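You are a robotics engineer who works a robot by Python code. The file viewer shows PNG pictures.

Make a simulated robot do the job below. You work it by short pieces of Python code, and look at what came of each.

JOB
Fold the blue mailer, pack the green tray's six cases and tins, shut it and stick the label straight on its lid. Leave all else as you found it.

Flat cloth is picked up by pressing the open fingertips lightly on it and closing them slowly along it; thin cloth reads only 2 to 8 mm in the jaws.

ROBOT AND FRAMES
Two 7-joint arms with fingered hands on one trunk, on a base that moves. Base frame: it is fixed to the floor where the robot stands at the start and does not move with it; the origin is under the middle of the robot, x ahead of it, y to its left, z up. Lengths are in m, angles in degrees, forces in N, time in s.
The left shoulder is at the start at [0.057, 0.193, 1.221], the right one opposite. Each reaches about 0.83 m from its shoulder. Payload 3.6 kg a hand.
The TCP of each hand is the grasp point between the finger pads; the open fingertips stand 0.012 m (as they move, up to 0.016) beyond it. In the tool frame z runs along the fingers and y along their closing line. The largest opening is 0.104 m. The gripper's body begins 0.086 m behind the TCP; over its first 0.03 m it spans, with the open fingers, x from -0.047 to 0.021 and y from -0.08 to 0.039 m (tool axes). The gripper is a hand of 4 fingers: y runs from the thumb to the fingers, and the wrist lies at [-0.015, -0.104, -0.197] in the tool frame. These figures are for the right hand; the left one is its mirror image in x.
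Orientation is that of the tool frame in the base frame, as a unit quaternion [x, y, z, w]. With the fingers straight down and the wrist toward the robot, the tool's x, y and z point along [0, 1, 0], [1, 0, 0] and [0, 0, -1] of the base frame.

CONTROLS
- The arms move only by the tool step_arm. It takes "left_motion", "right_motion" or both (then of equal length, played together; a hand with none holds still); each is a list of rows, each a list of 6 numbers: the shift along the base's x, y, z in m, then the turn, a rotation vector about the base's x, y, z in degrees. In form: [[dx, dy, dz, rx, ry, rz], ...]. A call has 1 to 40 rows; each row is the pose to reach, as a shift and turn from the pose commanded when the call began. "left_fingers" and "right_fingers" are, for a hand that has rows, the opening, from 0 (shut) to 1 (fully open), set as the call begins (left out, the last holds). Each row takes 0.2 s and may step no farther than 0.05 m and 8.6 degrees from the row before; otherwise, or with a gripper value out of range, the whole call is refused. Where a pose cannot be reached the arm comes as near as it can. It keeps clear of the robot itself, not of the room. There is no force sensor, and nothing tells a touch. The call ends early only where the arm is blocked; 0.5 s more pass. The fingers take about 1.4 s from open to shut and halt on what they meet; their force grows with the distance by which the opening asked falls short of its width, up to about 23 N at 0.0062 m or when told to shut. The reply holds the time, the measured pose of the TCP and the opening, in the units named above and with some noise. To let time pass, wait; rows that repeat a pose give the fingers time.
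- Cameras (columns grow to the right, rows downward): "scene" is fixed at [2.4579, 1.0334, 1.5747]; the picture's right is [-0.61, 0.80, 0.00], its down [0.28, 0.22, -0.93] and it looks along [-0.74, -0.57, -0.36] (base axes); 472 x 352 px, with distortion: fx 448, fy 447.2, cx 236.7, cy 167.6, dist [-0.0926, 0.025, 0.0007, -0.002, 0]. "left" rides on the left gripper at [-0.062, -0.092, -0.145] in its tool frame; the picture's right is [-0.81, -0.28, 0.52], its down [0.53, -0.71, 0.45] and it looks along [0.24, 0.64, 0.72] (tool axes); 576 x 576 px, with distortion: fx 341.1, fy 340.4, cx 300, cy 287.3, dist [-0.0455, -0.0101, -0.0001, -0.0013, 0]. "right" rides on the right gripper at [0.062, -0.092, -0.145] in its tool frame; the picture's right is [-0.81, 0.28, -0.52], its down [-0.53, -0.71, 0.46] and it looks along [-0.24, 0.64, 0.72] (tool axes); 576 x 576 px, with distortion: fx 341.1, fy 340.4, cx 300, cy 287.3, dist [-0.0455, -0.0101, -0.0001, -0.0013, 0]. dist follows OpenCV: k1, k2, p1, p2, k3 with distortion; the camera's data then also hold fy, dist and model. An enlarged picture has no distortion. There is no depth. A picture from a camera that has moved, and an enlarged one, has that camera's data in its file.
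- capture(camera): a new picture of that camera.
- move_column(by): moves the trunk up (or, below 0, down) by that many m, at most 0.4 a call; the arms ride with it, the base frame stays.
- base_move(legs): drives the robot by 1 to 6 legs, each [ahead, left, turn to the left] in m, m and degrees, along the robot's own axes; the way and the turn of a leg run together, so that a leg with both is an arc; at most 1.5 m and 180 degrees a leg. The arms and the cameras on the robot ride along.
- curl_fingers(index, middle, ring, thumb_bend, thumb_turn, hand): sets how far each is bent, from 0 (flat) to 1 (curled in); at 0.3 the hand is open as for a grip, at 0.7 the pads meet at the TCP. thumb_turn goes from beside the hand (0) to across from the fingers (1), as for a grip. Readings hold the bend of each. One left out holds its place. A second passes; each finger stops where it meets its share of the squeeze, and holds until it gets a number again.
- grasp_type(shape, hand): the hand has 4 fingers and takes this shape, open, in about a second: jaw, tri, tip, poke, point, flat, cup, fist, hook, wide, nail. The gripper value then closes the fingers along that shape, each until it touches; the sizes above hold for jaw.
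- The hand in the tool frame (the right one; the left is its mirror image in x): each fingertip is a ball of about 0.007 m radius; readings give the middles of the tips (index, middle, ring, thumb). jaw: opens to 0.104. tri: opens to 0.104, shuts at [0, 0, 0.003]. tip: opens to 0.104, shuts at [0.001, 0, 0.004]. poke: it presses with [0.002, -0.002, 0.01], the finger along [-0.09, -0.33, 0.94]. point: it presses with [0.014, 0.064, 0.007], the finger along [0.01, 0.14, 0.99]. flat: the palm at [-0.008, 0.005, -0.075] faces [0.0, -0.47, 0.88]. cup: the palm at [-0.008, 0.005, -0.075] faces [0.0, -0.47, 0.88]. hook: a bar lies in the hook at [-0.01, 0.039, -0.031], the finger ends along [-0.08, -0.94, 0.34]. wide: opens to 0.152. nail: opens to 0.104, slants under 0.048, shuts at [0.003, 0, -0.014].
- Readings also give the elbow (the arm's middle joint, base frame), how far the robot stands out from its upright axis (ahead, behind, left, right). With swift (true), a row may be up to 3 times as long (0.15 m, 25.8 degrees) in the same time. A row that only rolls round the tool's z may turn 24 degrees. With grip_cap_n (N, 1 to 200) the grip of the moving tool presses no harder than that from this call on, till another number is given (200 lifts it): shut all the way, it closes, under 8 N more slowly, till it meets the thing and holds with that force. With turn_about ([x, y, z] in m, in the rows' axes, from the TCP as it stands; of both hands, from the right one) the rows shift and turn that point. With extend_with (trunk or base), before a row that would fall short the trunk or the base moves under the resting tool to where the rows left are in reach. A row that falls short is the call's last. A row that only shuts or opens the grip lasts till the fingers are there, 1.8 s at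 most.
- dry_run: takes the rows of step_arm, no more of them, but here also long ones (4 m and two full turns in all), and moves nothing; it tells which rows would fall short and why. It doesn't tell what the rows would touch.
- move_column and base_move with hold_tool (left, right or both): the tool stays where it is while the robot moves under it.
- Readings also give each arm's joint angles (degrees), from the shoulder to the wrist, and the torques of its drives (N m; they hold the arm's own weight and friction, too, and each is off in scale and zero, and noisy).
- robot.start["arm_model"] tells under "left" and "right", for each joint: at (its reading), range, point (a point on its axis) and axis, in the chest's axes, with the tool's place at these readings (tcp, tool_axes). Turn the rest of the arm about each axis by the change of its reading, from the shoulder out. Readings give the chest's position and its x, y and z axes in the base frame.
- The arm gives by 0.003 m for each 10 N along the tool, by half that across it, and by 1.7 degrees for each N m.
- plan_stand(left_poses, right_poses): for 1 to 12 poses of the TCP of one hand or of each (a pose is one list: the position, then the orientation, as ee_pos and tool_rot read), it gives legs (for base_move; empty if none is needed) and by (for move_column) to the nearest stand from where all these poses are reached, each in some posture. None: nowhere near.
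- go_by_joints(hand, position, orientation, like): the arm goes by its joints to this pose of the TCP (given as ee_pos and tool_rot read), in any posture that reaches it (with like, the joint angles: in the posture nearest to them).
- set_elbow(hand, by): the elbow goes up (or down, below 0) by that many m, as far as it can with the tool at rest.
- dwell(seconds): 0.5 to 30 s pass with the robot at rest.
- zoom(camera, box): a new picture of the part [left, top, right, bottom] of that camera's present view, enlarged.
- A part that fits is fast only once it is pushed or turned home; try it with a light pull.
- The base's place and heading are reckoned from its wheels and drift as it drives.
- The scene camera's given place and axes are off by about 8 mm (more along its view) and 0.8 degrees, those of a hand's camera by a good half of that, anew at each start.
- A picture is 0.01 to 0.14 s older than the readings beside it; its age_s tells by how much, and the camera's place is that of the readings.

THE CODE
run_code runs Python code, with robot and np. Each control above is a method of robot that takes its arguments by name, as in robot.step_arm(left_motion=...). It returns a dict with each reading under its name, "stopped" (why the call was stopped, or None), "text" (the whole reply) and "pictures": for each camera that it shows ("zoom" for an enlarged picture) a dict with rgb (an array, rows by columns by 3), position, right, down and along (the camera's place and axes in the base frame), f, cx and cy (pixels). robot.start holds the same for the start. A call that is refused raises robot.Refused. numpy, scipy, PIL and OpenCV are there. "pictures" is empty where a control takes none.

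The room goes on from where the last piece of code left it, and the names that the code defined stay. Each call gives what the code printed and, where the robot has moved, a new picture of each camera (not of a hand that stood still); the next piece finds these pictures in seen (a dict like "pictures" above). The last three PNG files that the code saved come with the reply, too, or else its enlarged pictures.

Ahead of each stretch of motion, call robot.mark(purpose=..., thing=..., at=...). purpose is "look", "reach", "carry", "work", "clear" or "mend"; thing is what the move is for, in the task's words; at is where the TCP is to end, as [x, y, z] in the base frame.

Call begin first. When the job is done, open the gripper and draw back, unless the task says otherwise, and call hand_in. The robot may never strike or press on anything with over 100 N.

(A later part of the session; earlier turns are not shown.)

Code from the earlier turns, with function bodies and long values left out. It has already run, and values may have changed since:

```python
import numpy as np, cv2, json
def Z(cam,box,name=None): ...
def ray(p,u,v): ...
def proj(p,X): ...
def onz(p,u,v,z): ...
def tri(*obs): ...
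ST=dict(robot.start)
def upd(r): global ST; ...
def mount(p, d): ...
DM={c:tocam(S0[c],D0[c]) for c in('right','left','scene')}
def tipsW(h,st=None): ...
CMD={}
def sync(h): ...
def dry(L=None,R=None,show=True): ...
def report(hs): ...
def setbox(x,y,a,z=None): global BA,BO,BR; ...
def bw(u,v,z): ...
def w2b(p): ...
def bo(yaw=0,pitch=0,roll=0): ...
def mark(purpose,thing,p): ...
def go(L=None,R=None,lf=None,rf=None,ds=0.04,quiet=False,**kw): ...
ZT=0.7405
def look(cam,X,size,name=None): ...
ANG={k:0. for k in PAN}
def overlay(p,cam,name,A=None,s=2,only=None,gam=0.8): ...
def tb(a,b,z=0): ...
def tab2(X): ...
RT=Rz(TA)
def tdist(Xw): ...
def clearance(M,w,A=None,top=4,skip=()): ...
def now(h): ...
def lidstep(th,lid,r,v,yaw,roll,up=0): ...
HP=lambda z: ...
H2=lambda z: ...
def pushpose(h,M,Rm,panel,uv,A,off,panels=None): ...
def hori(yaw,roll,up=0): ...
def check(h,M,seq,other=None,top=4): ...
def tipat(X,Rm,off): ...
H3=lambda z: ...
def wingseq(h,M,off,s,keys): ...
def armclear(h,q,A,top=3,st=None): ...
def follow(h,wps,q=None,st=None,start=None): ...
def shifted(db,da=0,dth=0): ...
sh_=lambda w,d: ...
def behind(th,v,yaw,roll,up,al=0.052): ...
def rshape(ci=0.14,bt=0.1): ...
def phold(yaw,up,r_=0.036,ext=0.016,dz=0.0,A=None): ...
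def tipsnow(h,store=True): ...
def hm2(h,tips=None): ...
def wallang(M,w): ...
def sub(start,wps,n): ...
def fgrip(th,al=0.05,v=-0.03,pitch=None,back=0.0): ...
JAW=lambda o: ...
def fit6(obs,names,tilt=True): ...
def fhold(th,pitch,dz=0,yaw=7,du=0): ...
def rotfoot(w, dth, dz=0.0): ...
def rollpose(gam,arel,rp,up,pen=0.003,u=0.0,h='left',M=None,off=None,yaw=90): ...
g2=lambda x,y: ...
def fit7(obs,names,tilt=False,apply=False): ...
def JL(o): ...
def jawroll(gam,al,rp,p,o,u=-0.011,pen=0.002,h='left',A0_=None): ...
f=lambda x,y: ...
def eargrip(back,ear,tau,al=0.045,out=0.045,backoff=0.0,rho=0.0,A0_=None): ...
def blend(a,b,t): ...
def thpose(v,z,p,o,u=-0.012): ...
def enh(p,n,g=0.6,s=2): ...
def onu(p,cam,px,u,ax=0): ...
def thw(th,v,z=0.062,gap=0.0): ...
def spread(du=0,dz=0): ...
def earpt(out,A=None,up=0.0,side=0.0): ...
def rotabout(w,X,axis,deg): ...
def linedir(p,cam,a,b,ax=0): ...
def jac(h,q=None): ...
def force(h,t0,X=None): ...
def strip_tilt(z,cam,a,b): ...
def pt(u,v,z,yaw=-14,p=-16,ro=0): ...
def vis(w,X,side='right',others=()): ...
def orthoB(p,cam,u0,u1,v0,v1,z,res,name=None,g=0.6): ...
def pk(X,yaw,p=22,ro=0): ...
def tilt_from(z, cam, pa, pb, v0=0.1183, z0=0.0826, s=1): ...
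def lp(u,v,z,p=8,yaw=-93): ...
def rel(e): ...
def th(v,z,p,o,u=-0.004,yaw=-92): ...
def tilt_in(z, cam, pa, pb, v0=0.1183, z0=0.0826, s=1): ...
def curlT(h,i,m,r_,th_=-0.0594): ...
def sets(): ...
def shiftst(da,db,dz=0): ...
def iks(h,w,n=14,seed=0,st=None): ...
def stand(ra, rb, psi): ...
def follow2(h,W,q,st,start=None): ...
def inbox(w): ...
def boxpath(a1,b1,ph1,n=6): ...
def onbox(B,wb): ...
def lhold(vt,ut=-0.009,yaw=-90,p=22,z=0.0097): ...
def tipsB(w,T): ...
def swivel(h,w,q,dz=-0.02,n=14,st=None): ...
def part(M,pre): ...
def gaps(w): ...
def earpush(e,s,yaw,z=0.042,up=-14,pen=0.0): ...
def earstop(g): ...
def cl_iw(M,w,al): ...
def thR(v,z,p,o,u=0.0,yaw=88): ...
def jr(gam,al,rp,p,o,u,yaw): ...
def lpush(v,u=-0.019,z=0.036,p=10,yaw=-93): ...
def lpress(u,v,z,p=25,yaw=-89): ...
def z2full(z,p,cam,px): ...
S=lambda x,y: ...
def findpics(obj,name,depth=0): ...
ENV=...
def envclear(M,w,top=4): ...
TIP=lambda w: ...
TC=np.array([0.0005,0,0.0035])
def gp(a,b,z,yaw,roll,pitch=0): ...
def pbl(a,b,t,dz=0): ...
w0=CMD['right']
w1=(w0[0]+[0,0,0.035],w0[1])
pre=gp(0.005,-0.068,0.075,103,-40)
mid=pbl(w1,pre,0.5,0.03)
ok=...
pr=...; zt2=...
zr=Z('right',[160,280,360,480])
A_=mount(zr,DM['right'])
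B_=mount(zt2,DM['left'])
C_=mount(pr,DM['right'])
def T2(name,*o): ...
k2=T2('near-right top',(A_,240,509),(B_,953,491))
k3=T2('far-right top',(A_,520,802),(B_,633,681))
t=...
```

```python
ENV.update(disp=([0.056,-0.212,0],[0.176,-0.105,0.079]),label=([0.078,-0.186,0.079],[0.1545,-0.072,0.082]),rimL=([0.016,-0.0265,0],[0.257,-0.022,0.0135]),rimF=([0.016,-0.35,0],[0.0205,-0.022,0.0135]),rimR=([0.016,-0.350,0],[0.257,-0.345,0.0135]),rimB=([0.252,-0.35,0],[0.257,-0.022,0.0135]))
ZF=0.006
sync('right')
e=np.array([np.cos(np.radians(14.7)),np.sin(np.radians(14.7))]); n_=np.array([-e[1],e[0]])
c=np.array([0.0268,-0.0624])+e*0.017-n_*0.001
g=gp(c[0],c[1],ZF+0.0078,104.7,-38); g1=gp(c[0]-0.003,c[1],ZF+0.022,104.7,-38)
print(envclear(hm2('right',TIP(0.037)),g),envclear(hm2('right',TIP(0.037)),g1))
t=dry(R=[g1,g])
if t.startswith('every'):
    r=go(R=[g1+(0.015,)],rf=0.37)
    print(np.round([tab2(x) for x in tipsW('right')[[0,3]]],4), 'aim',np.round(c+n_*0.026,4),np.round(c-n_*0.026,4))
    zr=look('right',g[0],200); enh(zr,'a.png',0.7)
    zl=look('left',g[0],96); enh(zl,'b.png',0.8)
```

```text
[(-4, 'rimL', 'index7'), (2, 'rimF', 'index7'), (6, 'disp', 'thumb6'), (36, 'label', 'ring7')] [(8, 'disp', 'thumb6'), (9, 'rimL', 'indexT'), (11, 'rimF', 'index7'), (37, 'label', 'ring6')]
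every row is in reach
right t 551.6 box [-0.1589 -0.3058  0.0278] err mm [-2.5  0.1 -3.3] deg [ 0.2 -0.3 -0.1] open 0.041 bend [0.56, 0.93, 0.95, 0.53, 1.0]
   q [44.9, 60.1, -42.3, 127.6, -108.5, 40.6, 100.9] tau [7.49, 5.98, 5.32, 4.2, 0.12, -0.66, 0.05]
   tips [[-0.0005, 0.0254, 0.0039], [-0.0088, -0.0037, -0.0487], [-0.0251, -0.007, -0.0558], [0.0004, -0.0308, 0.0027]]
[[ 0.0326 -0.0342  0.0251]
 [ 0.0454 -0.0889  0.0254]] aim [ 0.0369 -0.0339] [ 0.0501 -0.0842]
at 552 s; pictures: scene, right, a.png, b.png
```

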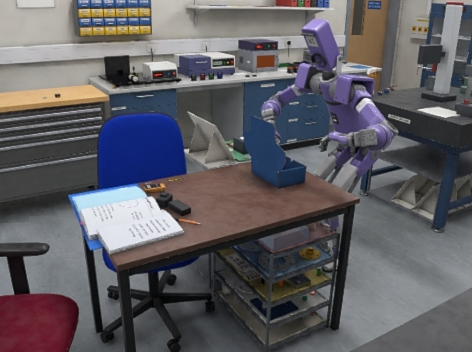

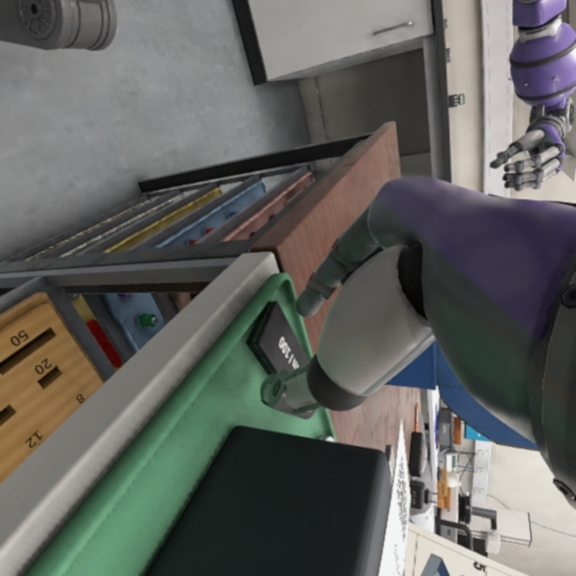

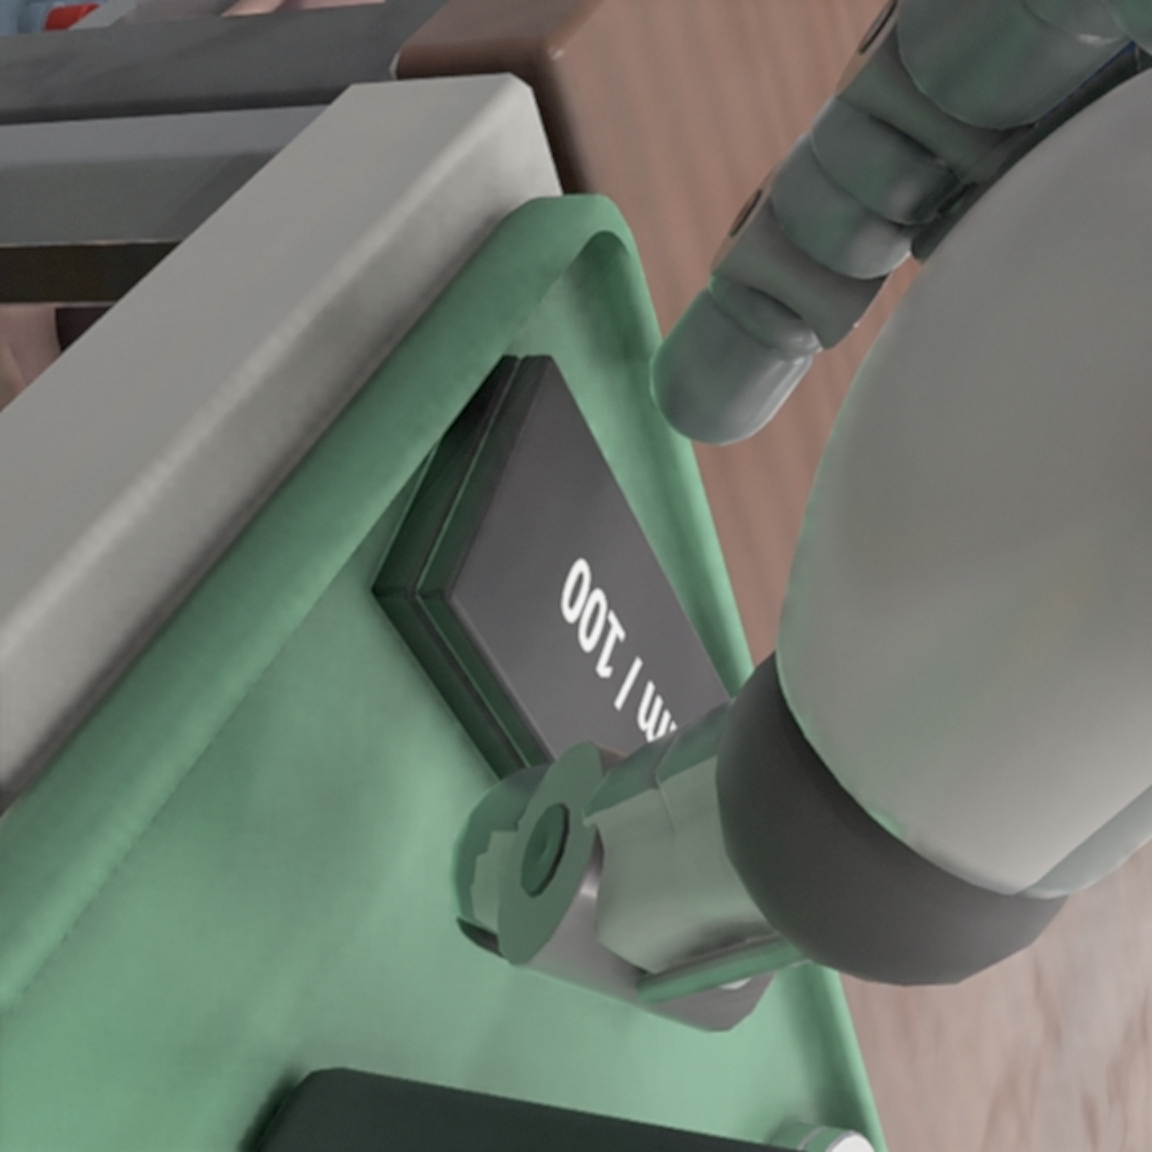

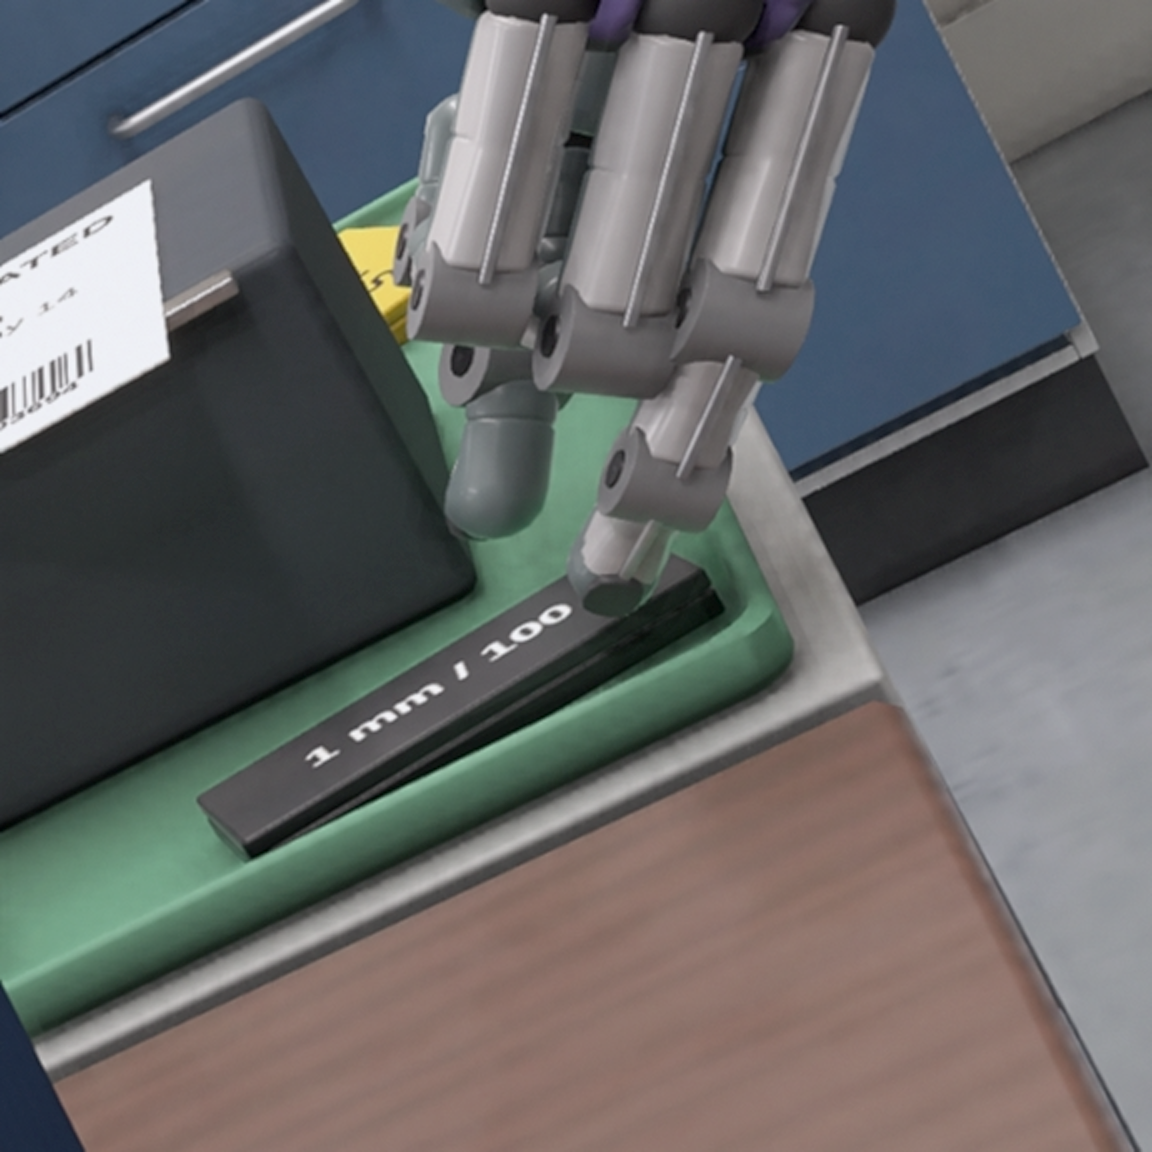

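```python
A_=mount(zr,DM['right']); B_=mount(zl,DM['left'])
k1=T2('near-left top',(A_,552,357),(B_,711,574)); k2=T2('near-right top',(A_,448,595),(B_,675,553))
ti=T2('index',(A_,718,380),(B_,620,565)); tt=T2('thumb',(A_,540,850),(B_,497,490))
print('index from side',(ti[:2]-k1[:2])@n_,'along',(ti[:2]-k1[:2])@e,'dz',ti[2]-k1[2],' thumb',(tt[:2]-k2[:2])@n_,(tt[:2]-k2[:2])@e)
for px in[(640,290),(680,420),(725,580)]: print('rim top',np.round(tab2(onz(A_,*f(*px),ZT+0.0135)),4))
for px in[(585,260),(640,400),(690,560)]: print('rim foot',np.round(tab2(onz(A_,*f(*px),ZT+0.006)),4))
```

```text
near-left top [ 0.0229 -0.0477  0.0133] [0.0008, 0.0008]
near-right top [ 0.0291 -0.0743  0.0109] [0.0034, 0.0034]
index [ 0.0327 -0.0372  0.0254] [0.0007, 0.0007]
thumb [ 0.0458 -0.0912  0.0262] [0.0005, 0.0005]
index from side 0.007614762207259922 along 0.012168747140604504 dz 0.012048874517868291  thumb -0.020548276398625887 0.01190266741817491
rim top [ 0.0288 -0.0263  0.0135]
rim top [ 0.0468 -0.0253  0.0135]
rim top [ 0.0703 -0.0251  0.0135]
rim foot [ 0.0266 -0.0232  0.006 ]
rim foot [ 0.0477 -0.02    0.006 ]
rim foot [ 0.0726 -0.0189  0.006 ]
at 552 s; pictures: none, as the robot has not moved
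```

```python
g=(CMD['right'][0]+RT@np.array([0.004*e[0],0.004*e[1]+0.0003,-0.012]),CMD['right'][1])
tau0=np.array(ST['right_joint torques'])
r=go(R=[g+(0.006,)],quiet=True); print(force('right',tau0),np.round([tab2(x) for x in tipsW('right')[[0,3]]],4))
r=go(R=[g],rf=0,grip_cap_n=12); print(force('right',tau0),np.round([tab2(x) for x in tipsW('right')[[0,3]]],4))
zr=look('right',g[0],200); enh(zr,'a.png',0.7)
zl=look('left',g[0],96); enh(zl,'b.png',0.8)
```

```text
[ 0.7 -0.2  0.7] [[ 0.0351 -0.0339  0.0124]
 [ 0.0482 -0.0876  0.0139]]
right t 554.1 box [-0.1558 -0.3073  0.0159] err mm [-3.4 -2.7 -3.2] deg [ 0.3 -0.3 -0.2] open 0.0253 bend [0.6, 0.97, 0.99, 0.61, 1.0]
   q [44.6, 58.8, -43.0, 125.4, -108.4, 40.0, 99.0] tau [7.93, 5.96, 5.26, 4.29, 0.2, -0.72, 0.05]
   tips [[0.0002, 0.0192, 0.0043], [-0.0089, -0.0028, -0.0524], [-0.0249, -0.0064, -0.0599], [0.0, -0.0203, 0.0035]]
[0.2 0.1 0.4] [[ 0.037  -0.0417  0.0125]
 [ 0.0465 -0.08    0.0131]]
at 554 s; pictures: scene, right, a.png, b.png
```

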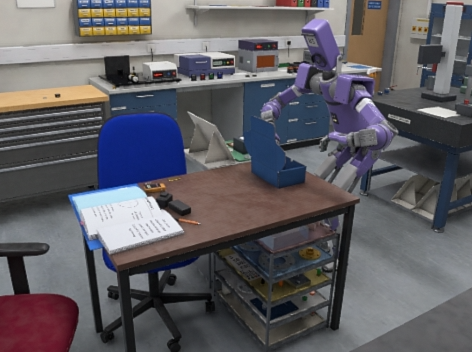

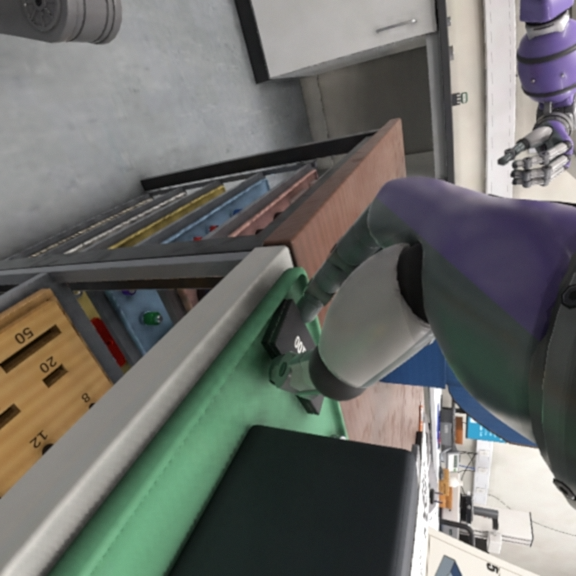

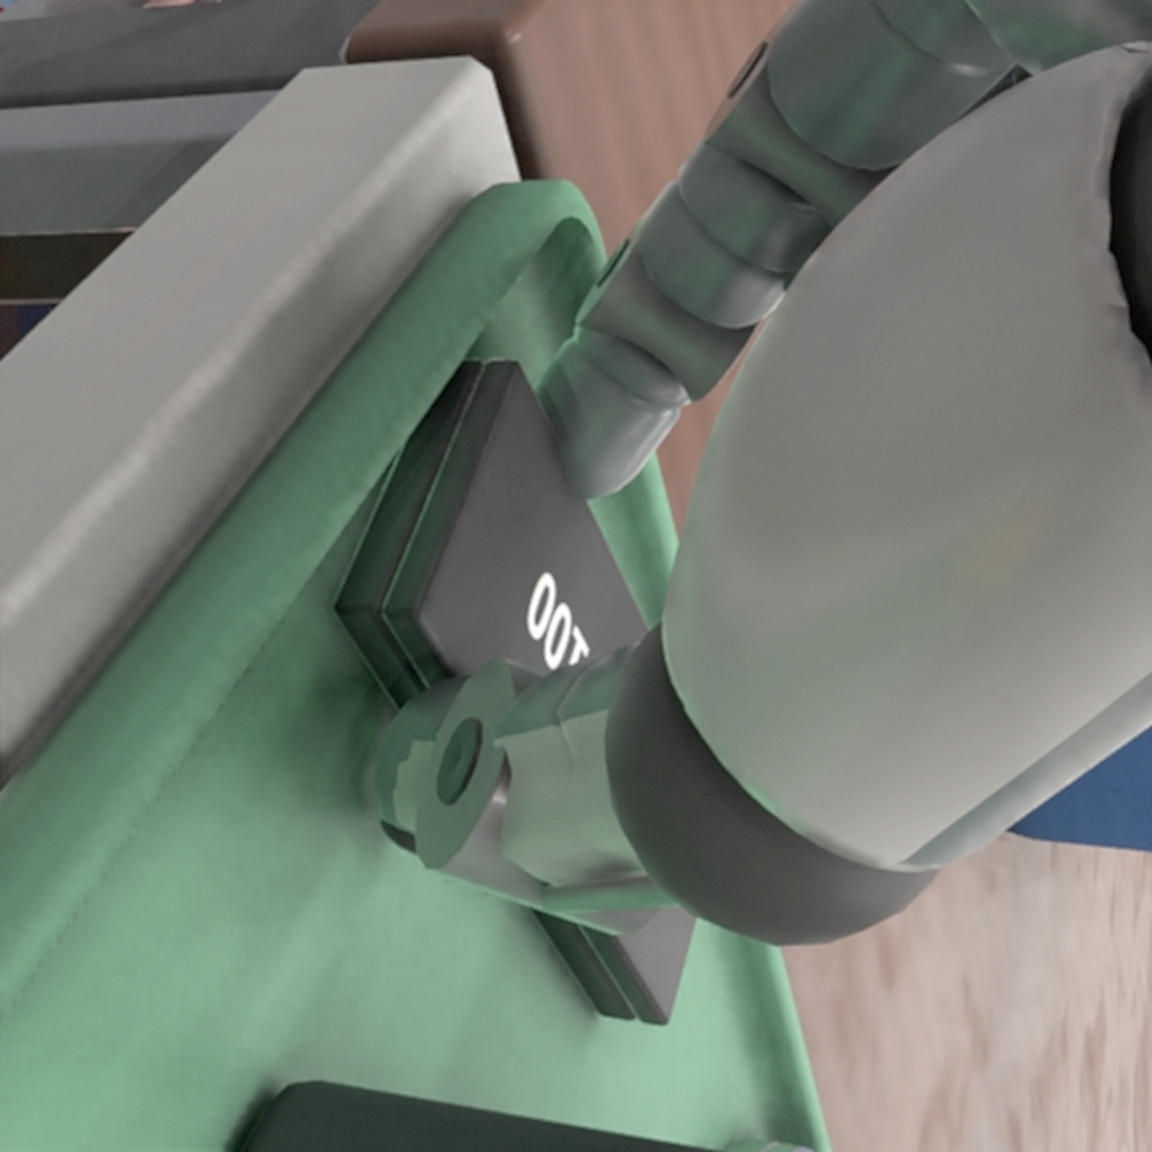

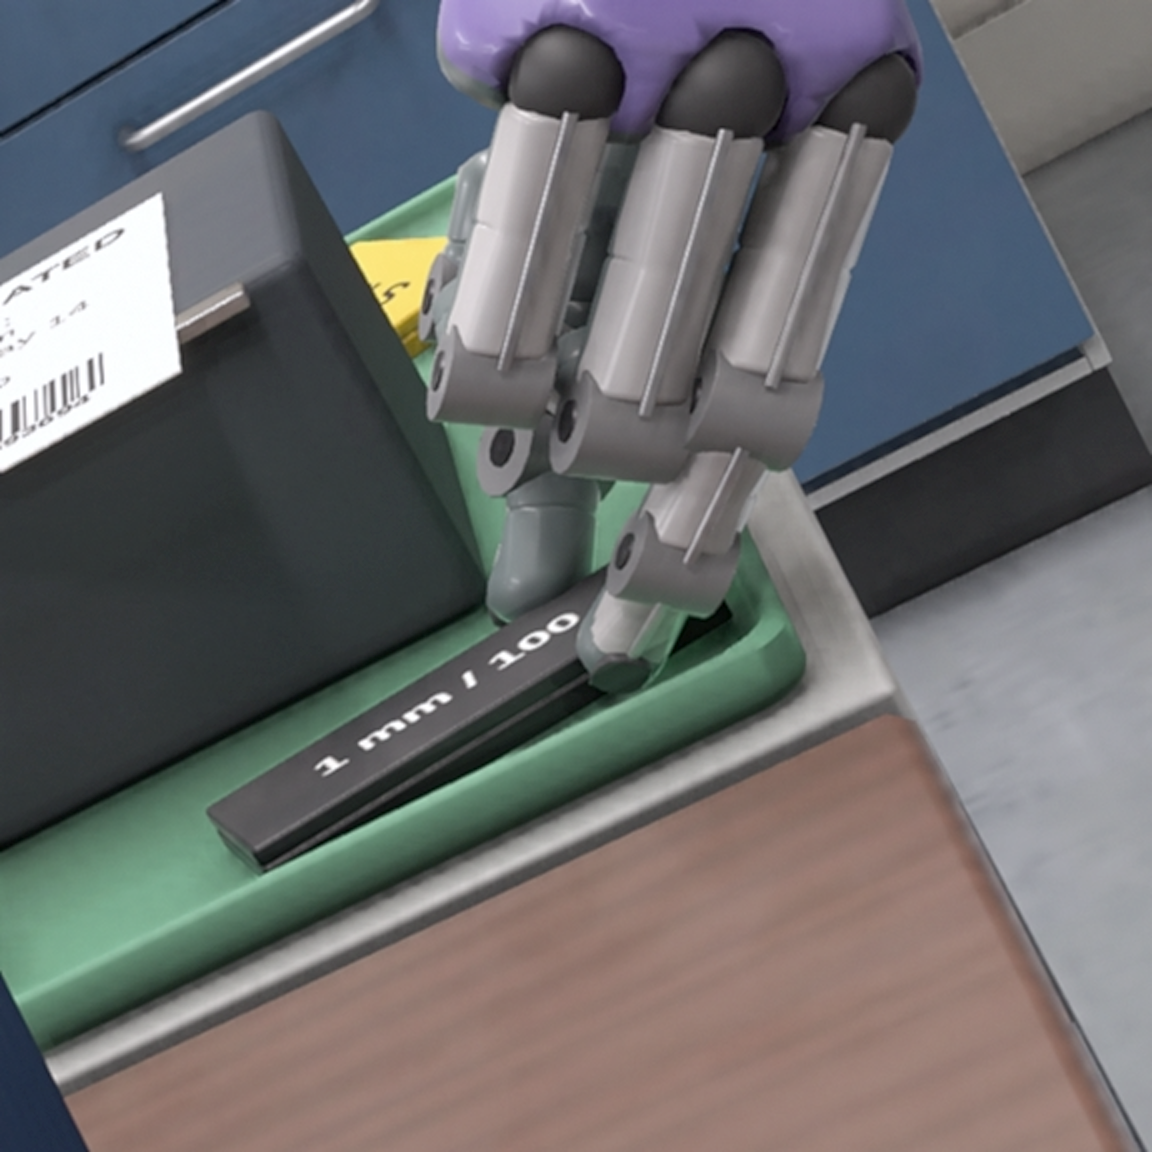

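```python
CMD['right']=(CMD['right'][0]+BR@np.array([-0.003,-0.0015,-0.0032]),CMD['right'][1])
ANG.update(back=86,lid=-3,dfL=-5)
def bp(u,v,z,yaw,roll,pitch=0): return tipat(bw(u,v,z),bo(yaw,pitch,roll),TC)
M=hm2('right',TIP(0.04))
for u,v,y,ro,p in[(0.0,0.045,90,-38,0),(0.0,0.045,90,-25,0),(-0.005,0.05,90,-22,0),(0.0,0.05,85,-28,0),(0.0,0.06,90,-25,10),(0.0,0.07,90,-25,15),(0.03,0.03,45,-38,0),(0.03,0.0,30,-38,0)]:
    w=bp(u,v,0.0115,y,ro,p); print(u,v,y,ro,p,clearance(M,w,ANG,4,skip=('base',)))
print(np.round(w2b(tipsW('left')),3))
```

```text
0.0 0.045 90 -38 0 [(-1.1, 'front', 'palm'), (3.8, 'table', 'indexT'), (8.6, 'iwL', 'index4'), (11.9, 'efL', 'index4')]
0.0 0.045 90 -25 0 [(3.8, 'table', 'indexT'), (8.6, 'iwL', 'index4'), (11.9, 'efL', 'index4'), (14.9, 'owL', 'index4')]
-0.005 0.05 90 -22 0 [(3.6, 'iwL', 'index4'), (3.8, 'table', 'indexT'), (6.9, 'efL', 'index4'), (9.9, 'owL', 'index4')]
0.0 0.05 85 -28 0 [(2.0, 'iwL', 'index4'), (3.8, 'table', 'indexT'), (5.3, 'efL', 'index4'), (8.3, 'owL', 'index4')]
0.0 0.06 90 -25 10 [(0.6, 'iwL', 'index5'), (0.8, 'table', 'thumbT'), (3.9, 'efL', 'index5'), (6.9, 'owL', 'index5')]
0.0 0.07 90 -25 15 [(-6.3, 'iwL', 'index5'), (-3.0, 'efL', 'index5'), (-1.4, 'table', 'thumbT'), (-0.0, 'owL', 'index5')]
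0.03 0.03 45 -38 0 [(3.8, 'table', 'indexT'), (10.3, 'iwL', 'palm'), (11.7, 'front', 'ringw'), (13.3, 'stL', 'palm')]
0.03 0.0 30 -38 0 [(3.8, 'table', 'indexT'), (6.2, 'back', 'index6'), (14.3, 'front', 'ringw'), (15.1, 'lid', 'ring2')]
[[-0.093  0.221  0.195]
 [-0.076  0.225  0.195]
 [-0.062  0.232  0.198]
 [-0.094  0.247  0.179]]
at 554 s; pictures: none, as the robot has not moved
```

```python
def chk(M,start,wps,n=4,box=True,skip=('base',),item=None):
    out=[]; cur=start
    for w in wps:
        best=None
        for t in np.linspace(0,1,n+1)[1:]:
            p=pbl(cur,w,t); c=[x for x in envclear(M,p,2)]+([x for x in clearance(M,p,ANG,3,skip=skip) if x[1]!='table'] if box else [])
            c=min(c); best=c if best is None or c<best else best
        out.append(best); cur=w
    return out
g=CMD['right']; w1=(g[0]+RT@np.array([-0.004,0,0.03]),g[1]); w2=(g[0]+RT@np.array([0.0,0.05,0.10]),g[1])
w3=bp(-0.02,-0.07,0.155,94,-32); w4=bp(-0.005,0.042,0.125,90,-27); w5=bp(-0.003,0.044,0.0125,90,-27)
print(chk(M,g,[w1,w2,w3,w4,w5]))
t=dry(R=[w1,w2,w3,w4,w5])
if t.startswith('every'):
    mark('carry','black case',w5[0])
    r=go(R=[w1+(0.01,),w2,w3,w4])
    zl=look('left',bw(0.0,0.03,0.08),260); enh(zl,'b.png',0.8)
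```

```text
[(2, 'rimL', 'indexT'), (18, 'disp', 'thumb6'), (46.7, 'owR', 'indexT'), (48.0, 'stL', 'index7'), (9.6, 'iwL', 'index4')]
every row is in reach
right t 557.8 box [-0.0063  0.0422  0.1268] err mm [-0.2  0.2 -1.5] deg [-0.5 -0.1 -0.5] open 0.0162 bend [0.71, 0.99, 1.0, 0.65, 1.0]
   q [95.0, -8.9, -69.2, 75.0, -131.4, 61.3, 151.2] tau [16.07, -3.55, 6.19, 3.84, -0.1, -0.81, -0.02]
   tips [[0.0018, 0.0075, 0.0019], [-0.0094, -0.004, -0.0561], [-0.0257, -0.006, -0.063], [0.001, -0.0081, 0.0006]]
at 558 s; pictures: scene, right, b.png
```

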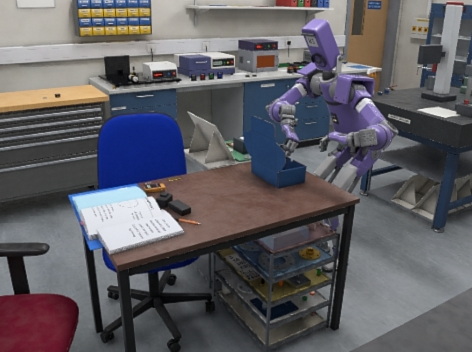

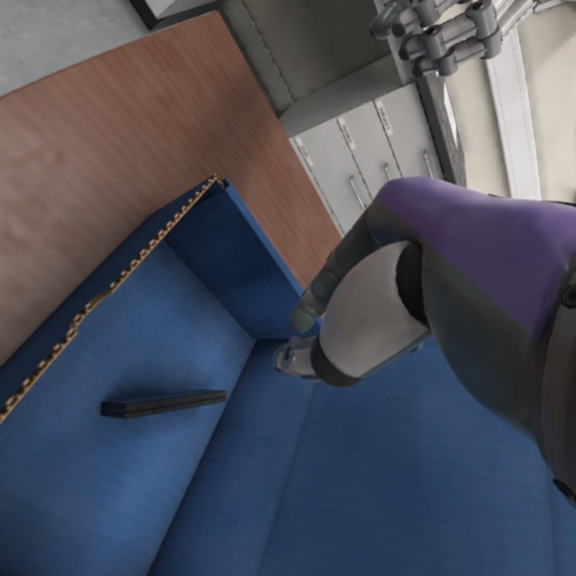

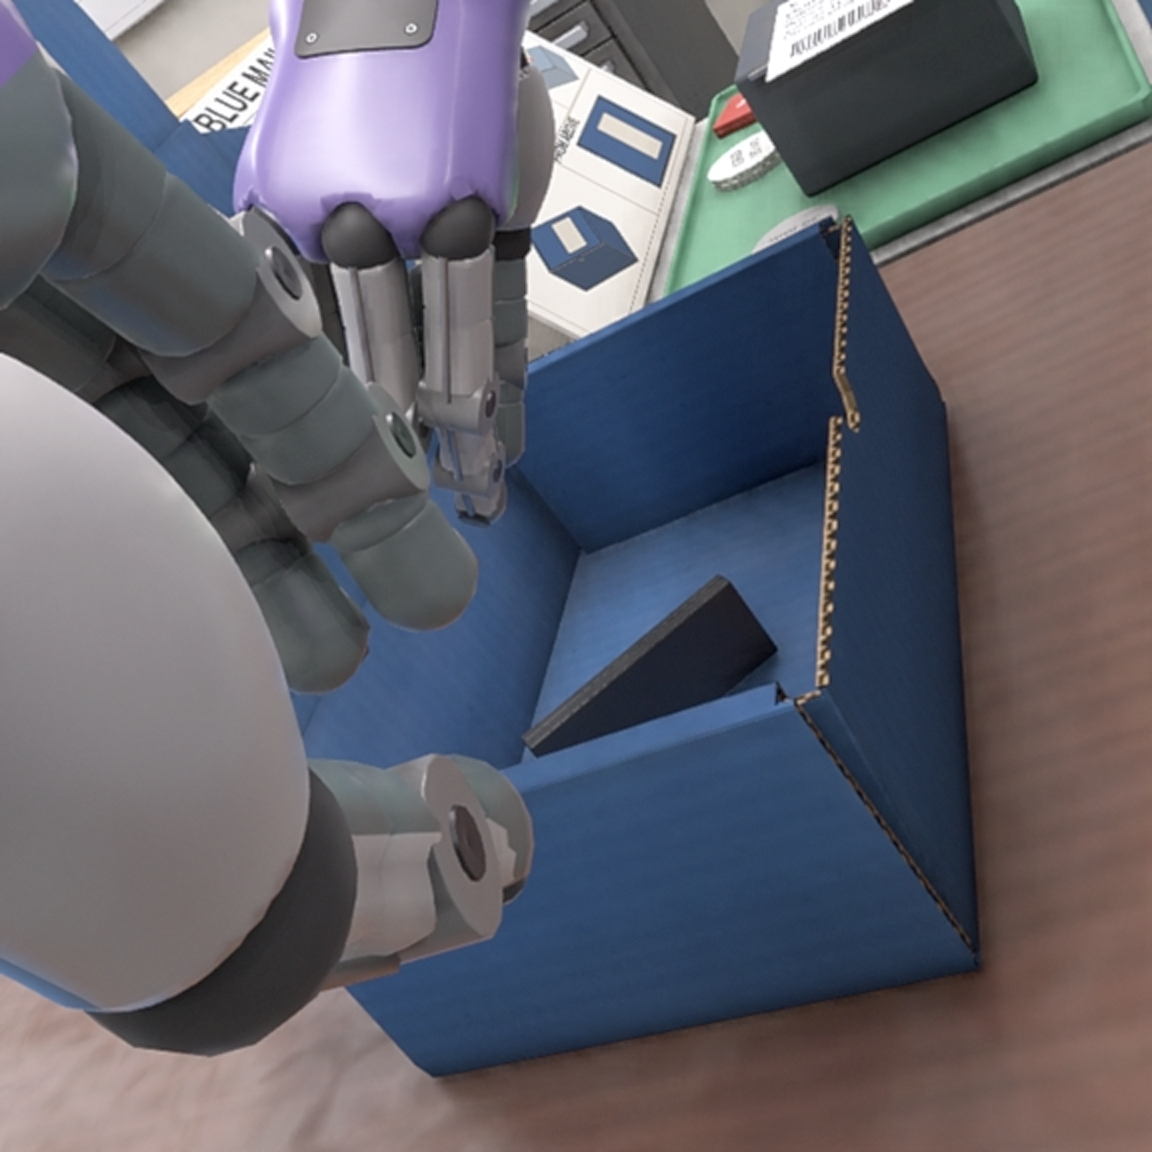

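```python
pr=robot.capture(camera='right')['pictures']['right']; zr=Z('right',[70,310,270,510]); enh(zr,'a.png',0.55)
overlay(pr,'right','c.png'); overlay(zl,'left','b.png')
```

```text
at 558 s; pictures: a.png, c.png, b.png
```

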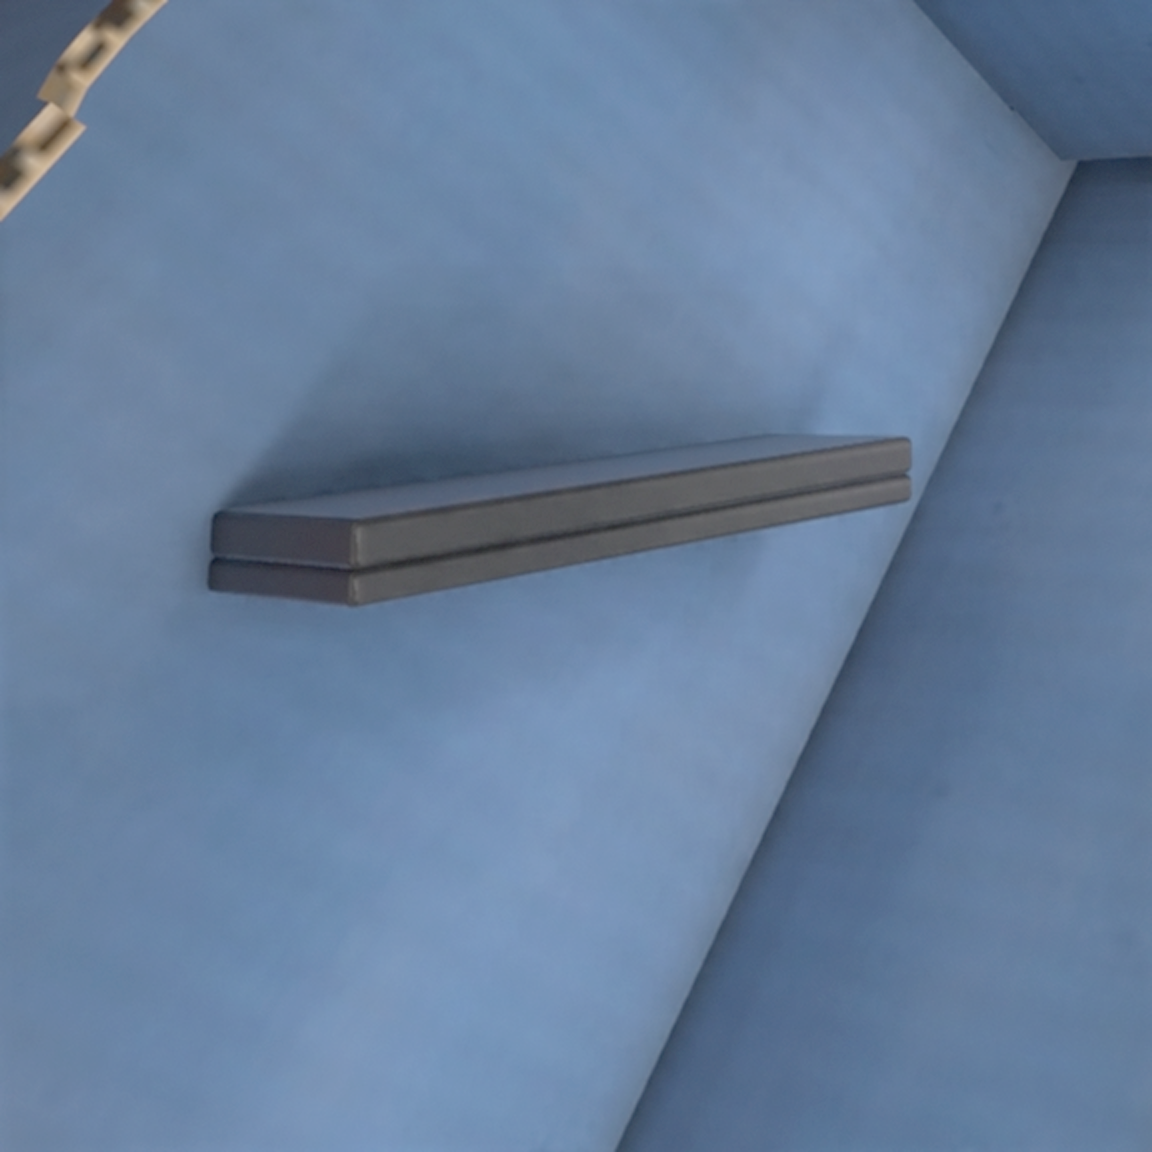

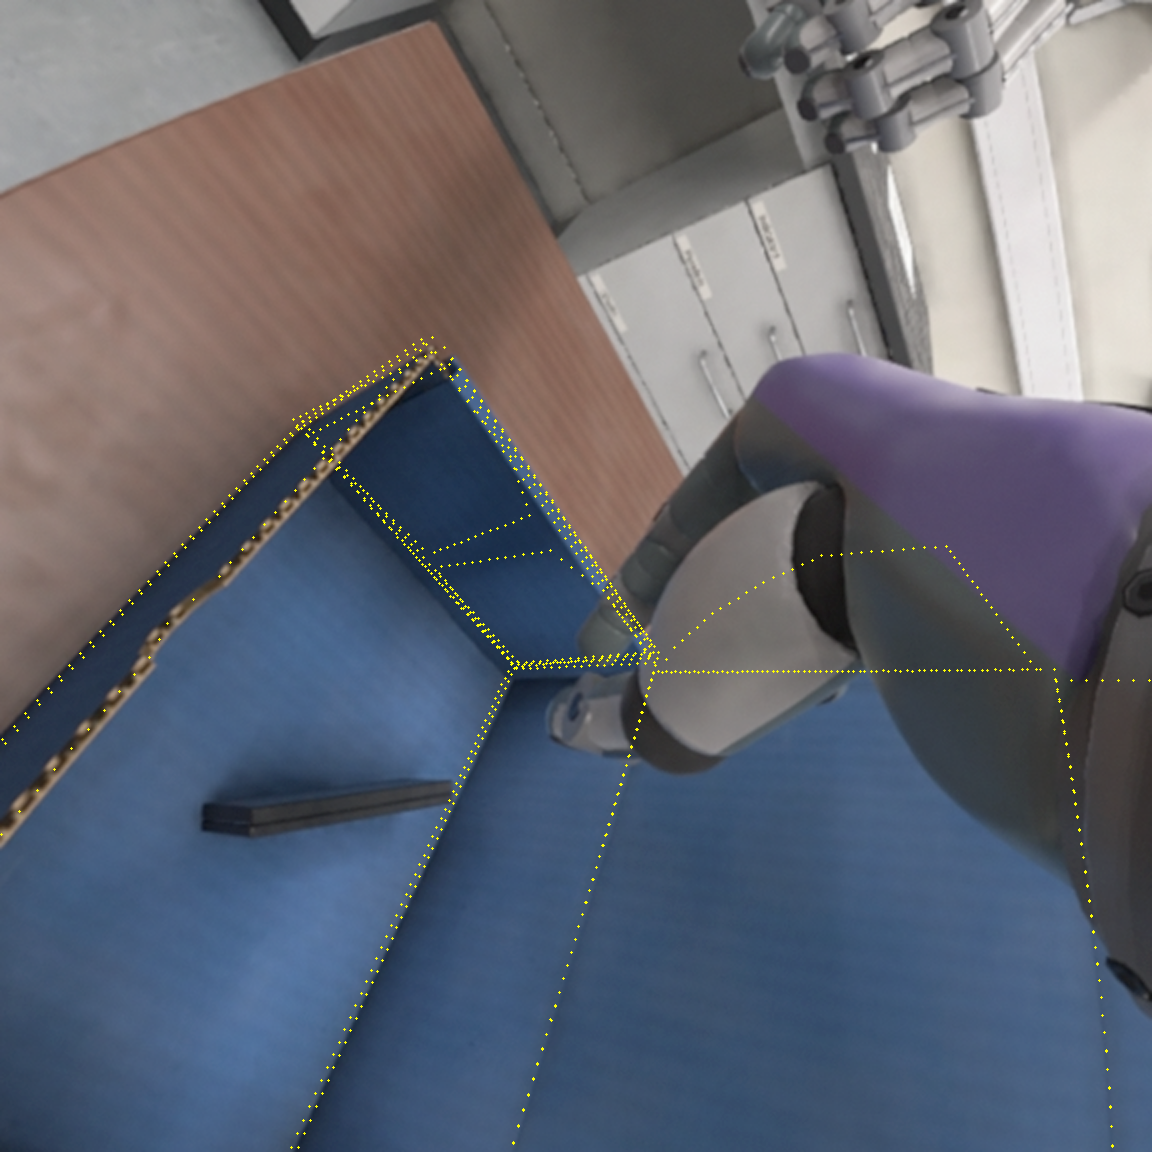

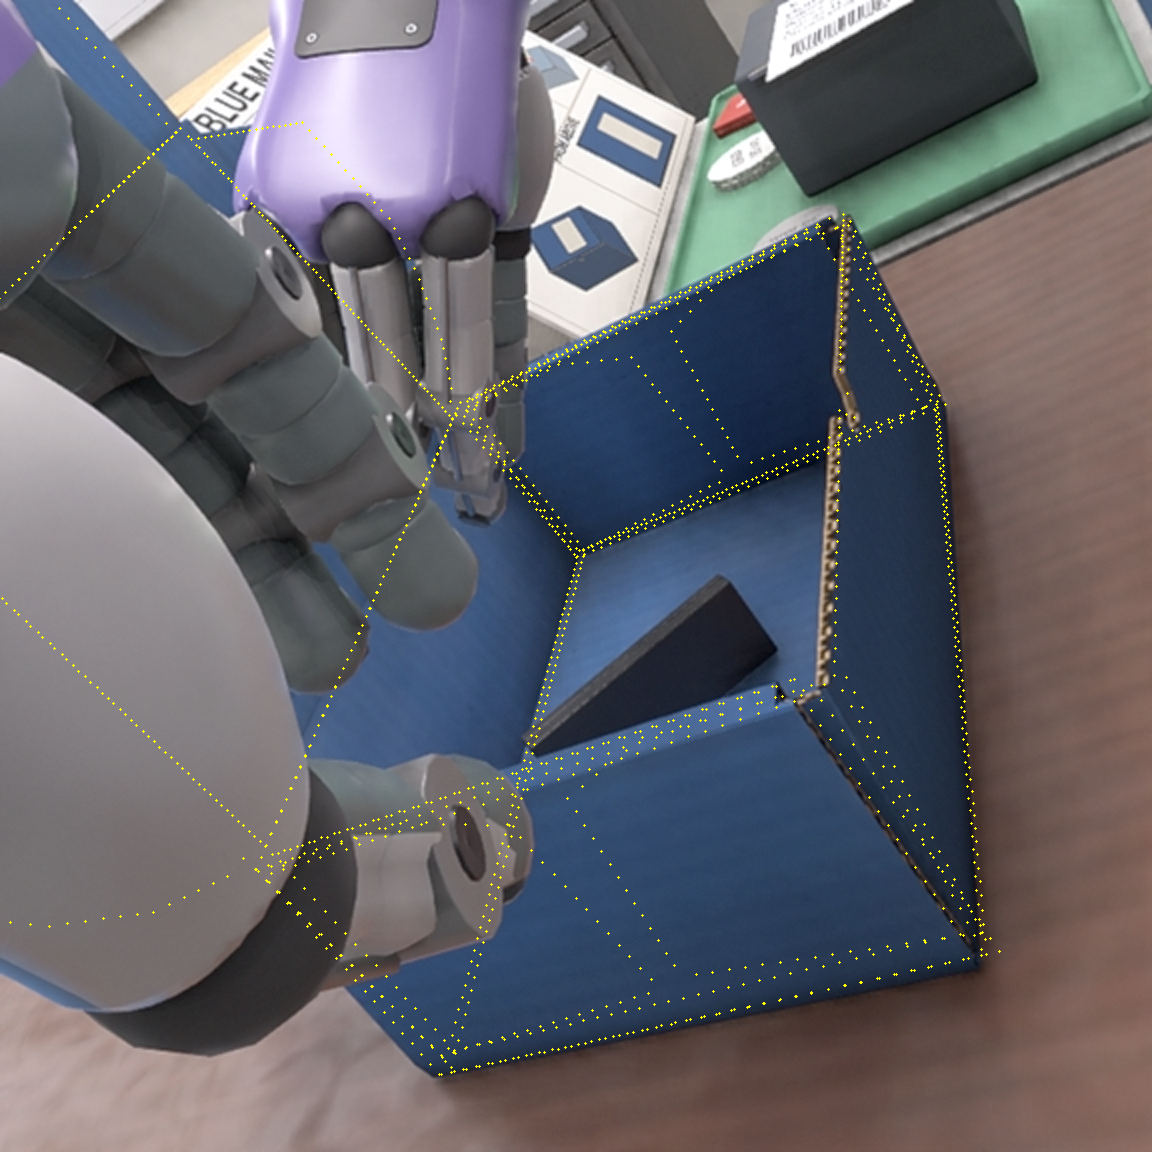

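```python
A_=mount(zr,DM['right']); B_=mount(zl,DM['left'])
def TB(name,*o):
    X,e=tri(*[(p,)+tuple(f(x,y)) for p,x,y in o]); print(name,np.round(w2b(X),4),e); return w2b(X)
a1=TB('near top left',(A_,357,519),(B_,728,581)); a2=TB('far top left',(A_,910,438),(B_,534,750)); a3=TB('near bottom left',(A_,215,512),(B_,778,651))
print(np.round(w2b(onz(A_,*f(355,604),BO[2]+0.0327)),4),np.round(w2b(onz(A_,*f(910,498),BO[2]+0.0327)),4))
print(np.degrees(np.arctan2(*(a2-a1)[1::-1])))
```

```text
near top left [-0.019  -0.011   0.0328] [0.0005, 0.0005]
far top left [0.0452 0.0349 0.0314] [0.0003, 0.0003]
near bottom left [-0.0187 -0.0111  0.003 ] [0.0002, 0.0002]
[-0.0144 -0.0178  0.0327] [0.0492 0.0279 0.0327]
35.555042823263236
at 558 s; pictures: none, as the robot has not moved
```

```python
M=hm2('right',TIP(0.0))
W=[bp(-0.004,-0.034,0.05,90,-20),bp(-0.003,-0.032,0.032,90,-20),bp(-0.003,-0.017,0.021,90,-20),bp(-0.003,-0.014,0.0118,90,-20),bp(-0.003,0.036,0.0118,90,-20),bp(-0.005,0.025,0.05,90,-22),bp(-0.015,0.0,0.115,90,-22)]
print(chk(M,CMD['right'],W))
t=dry(R=W)
if t.startswith('every'):
    mark('mend','black case: lay it flat in the mailer',W[4][0])
    r=go(R=[W[0]+(0.03,),W[1]+(0.01,),W[2]+(0.007,),W[3]+(0.005,),W[4]+(0.012,),W[5]+(0.02,),W[6]])
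    zl=look('left',bw(0.0,0.03,0.04),260); enh(zl,'b.png',0.7)
```

```text
[(33.4, 'iwR', 'thumb3'), (33.2, 'iwR', 'thumb3'), (31.8, 'front', 'palm'), (28.2, 'front', 'palm'), (23.1, 'iwL', 'middle2'), (25.8, 'iwL', 'middle2'), (46.2, 'front', 'thumb2')]
every row is in reach
right t 562.6 box [-0.0146 -0.0012  0.1202] err mm [ 1.2 -1.2  1.8] deg [ 0.  -0.4 -0.4] open 0.0 bend [0.71, 0.93, 0.95, 0.7, 1.0]
   q [103.9, 0.9, -80.0, 81.3, -116.8, 54.8, 156.9] tau [17.52, -2.64, 7.29, 1.96, -0.06, -0.65, 0.0]
   tips [[0.0029, -0.0014, 0.0032], [-0.0092, -0.0034, -0.0473], [-0.0254, -0.0066, -0.0559], [-0.0069, -0.003, 0.0016]]
at 564 s; pictures: scene, right, b.png
```

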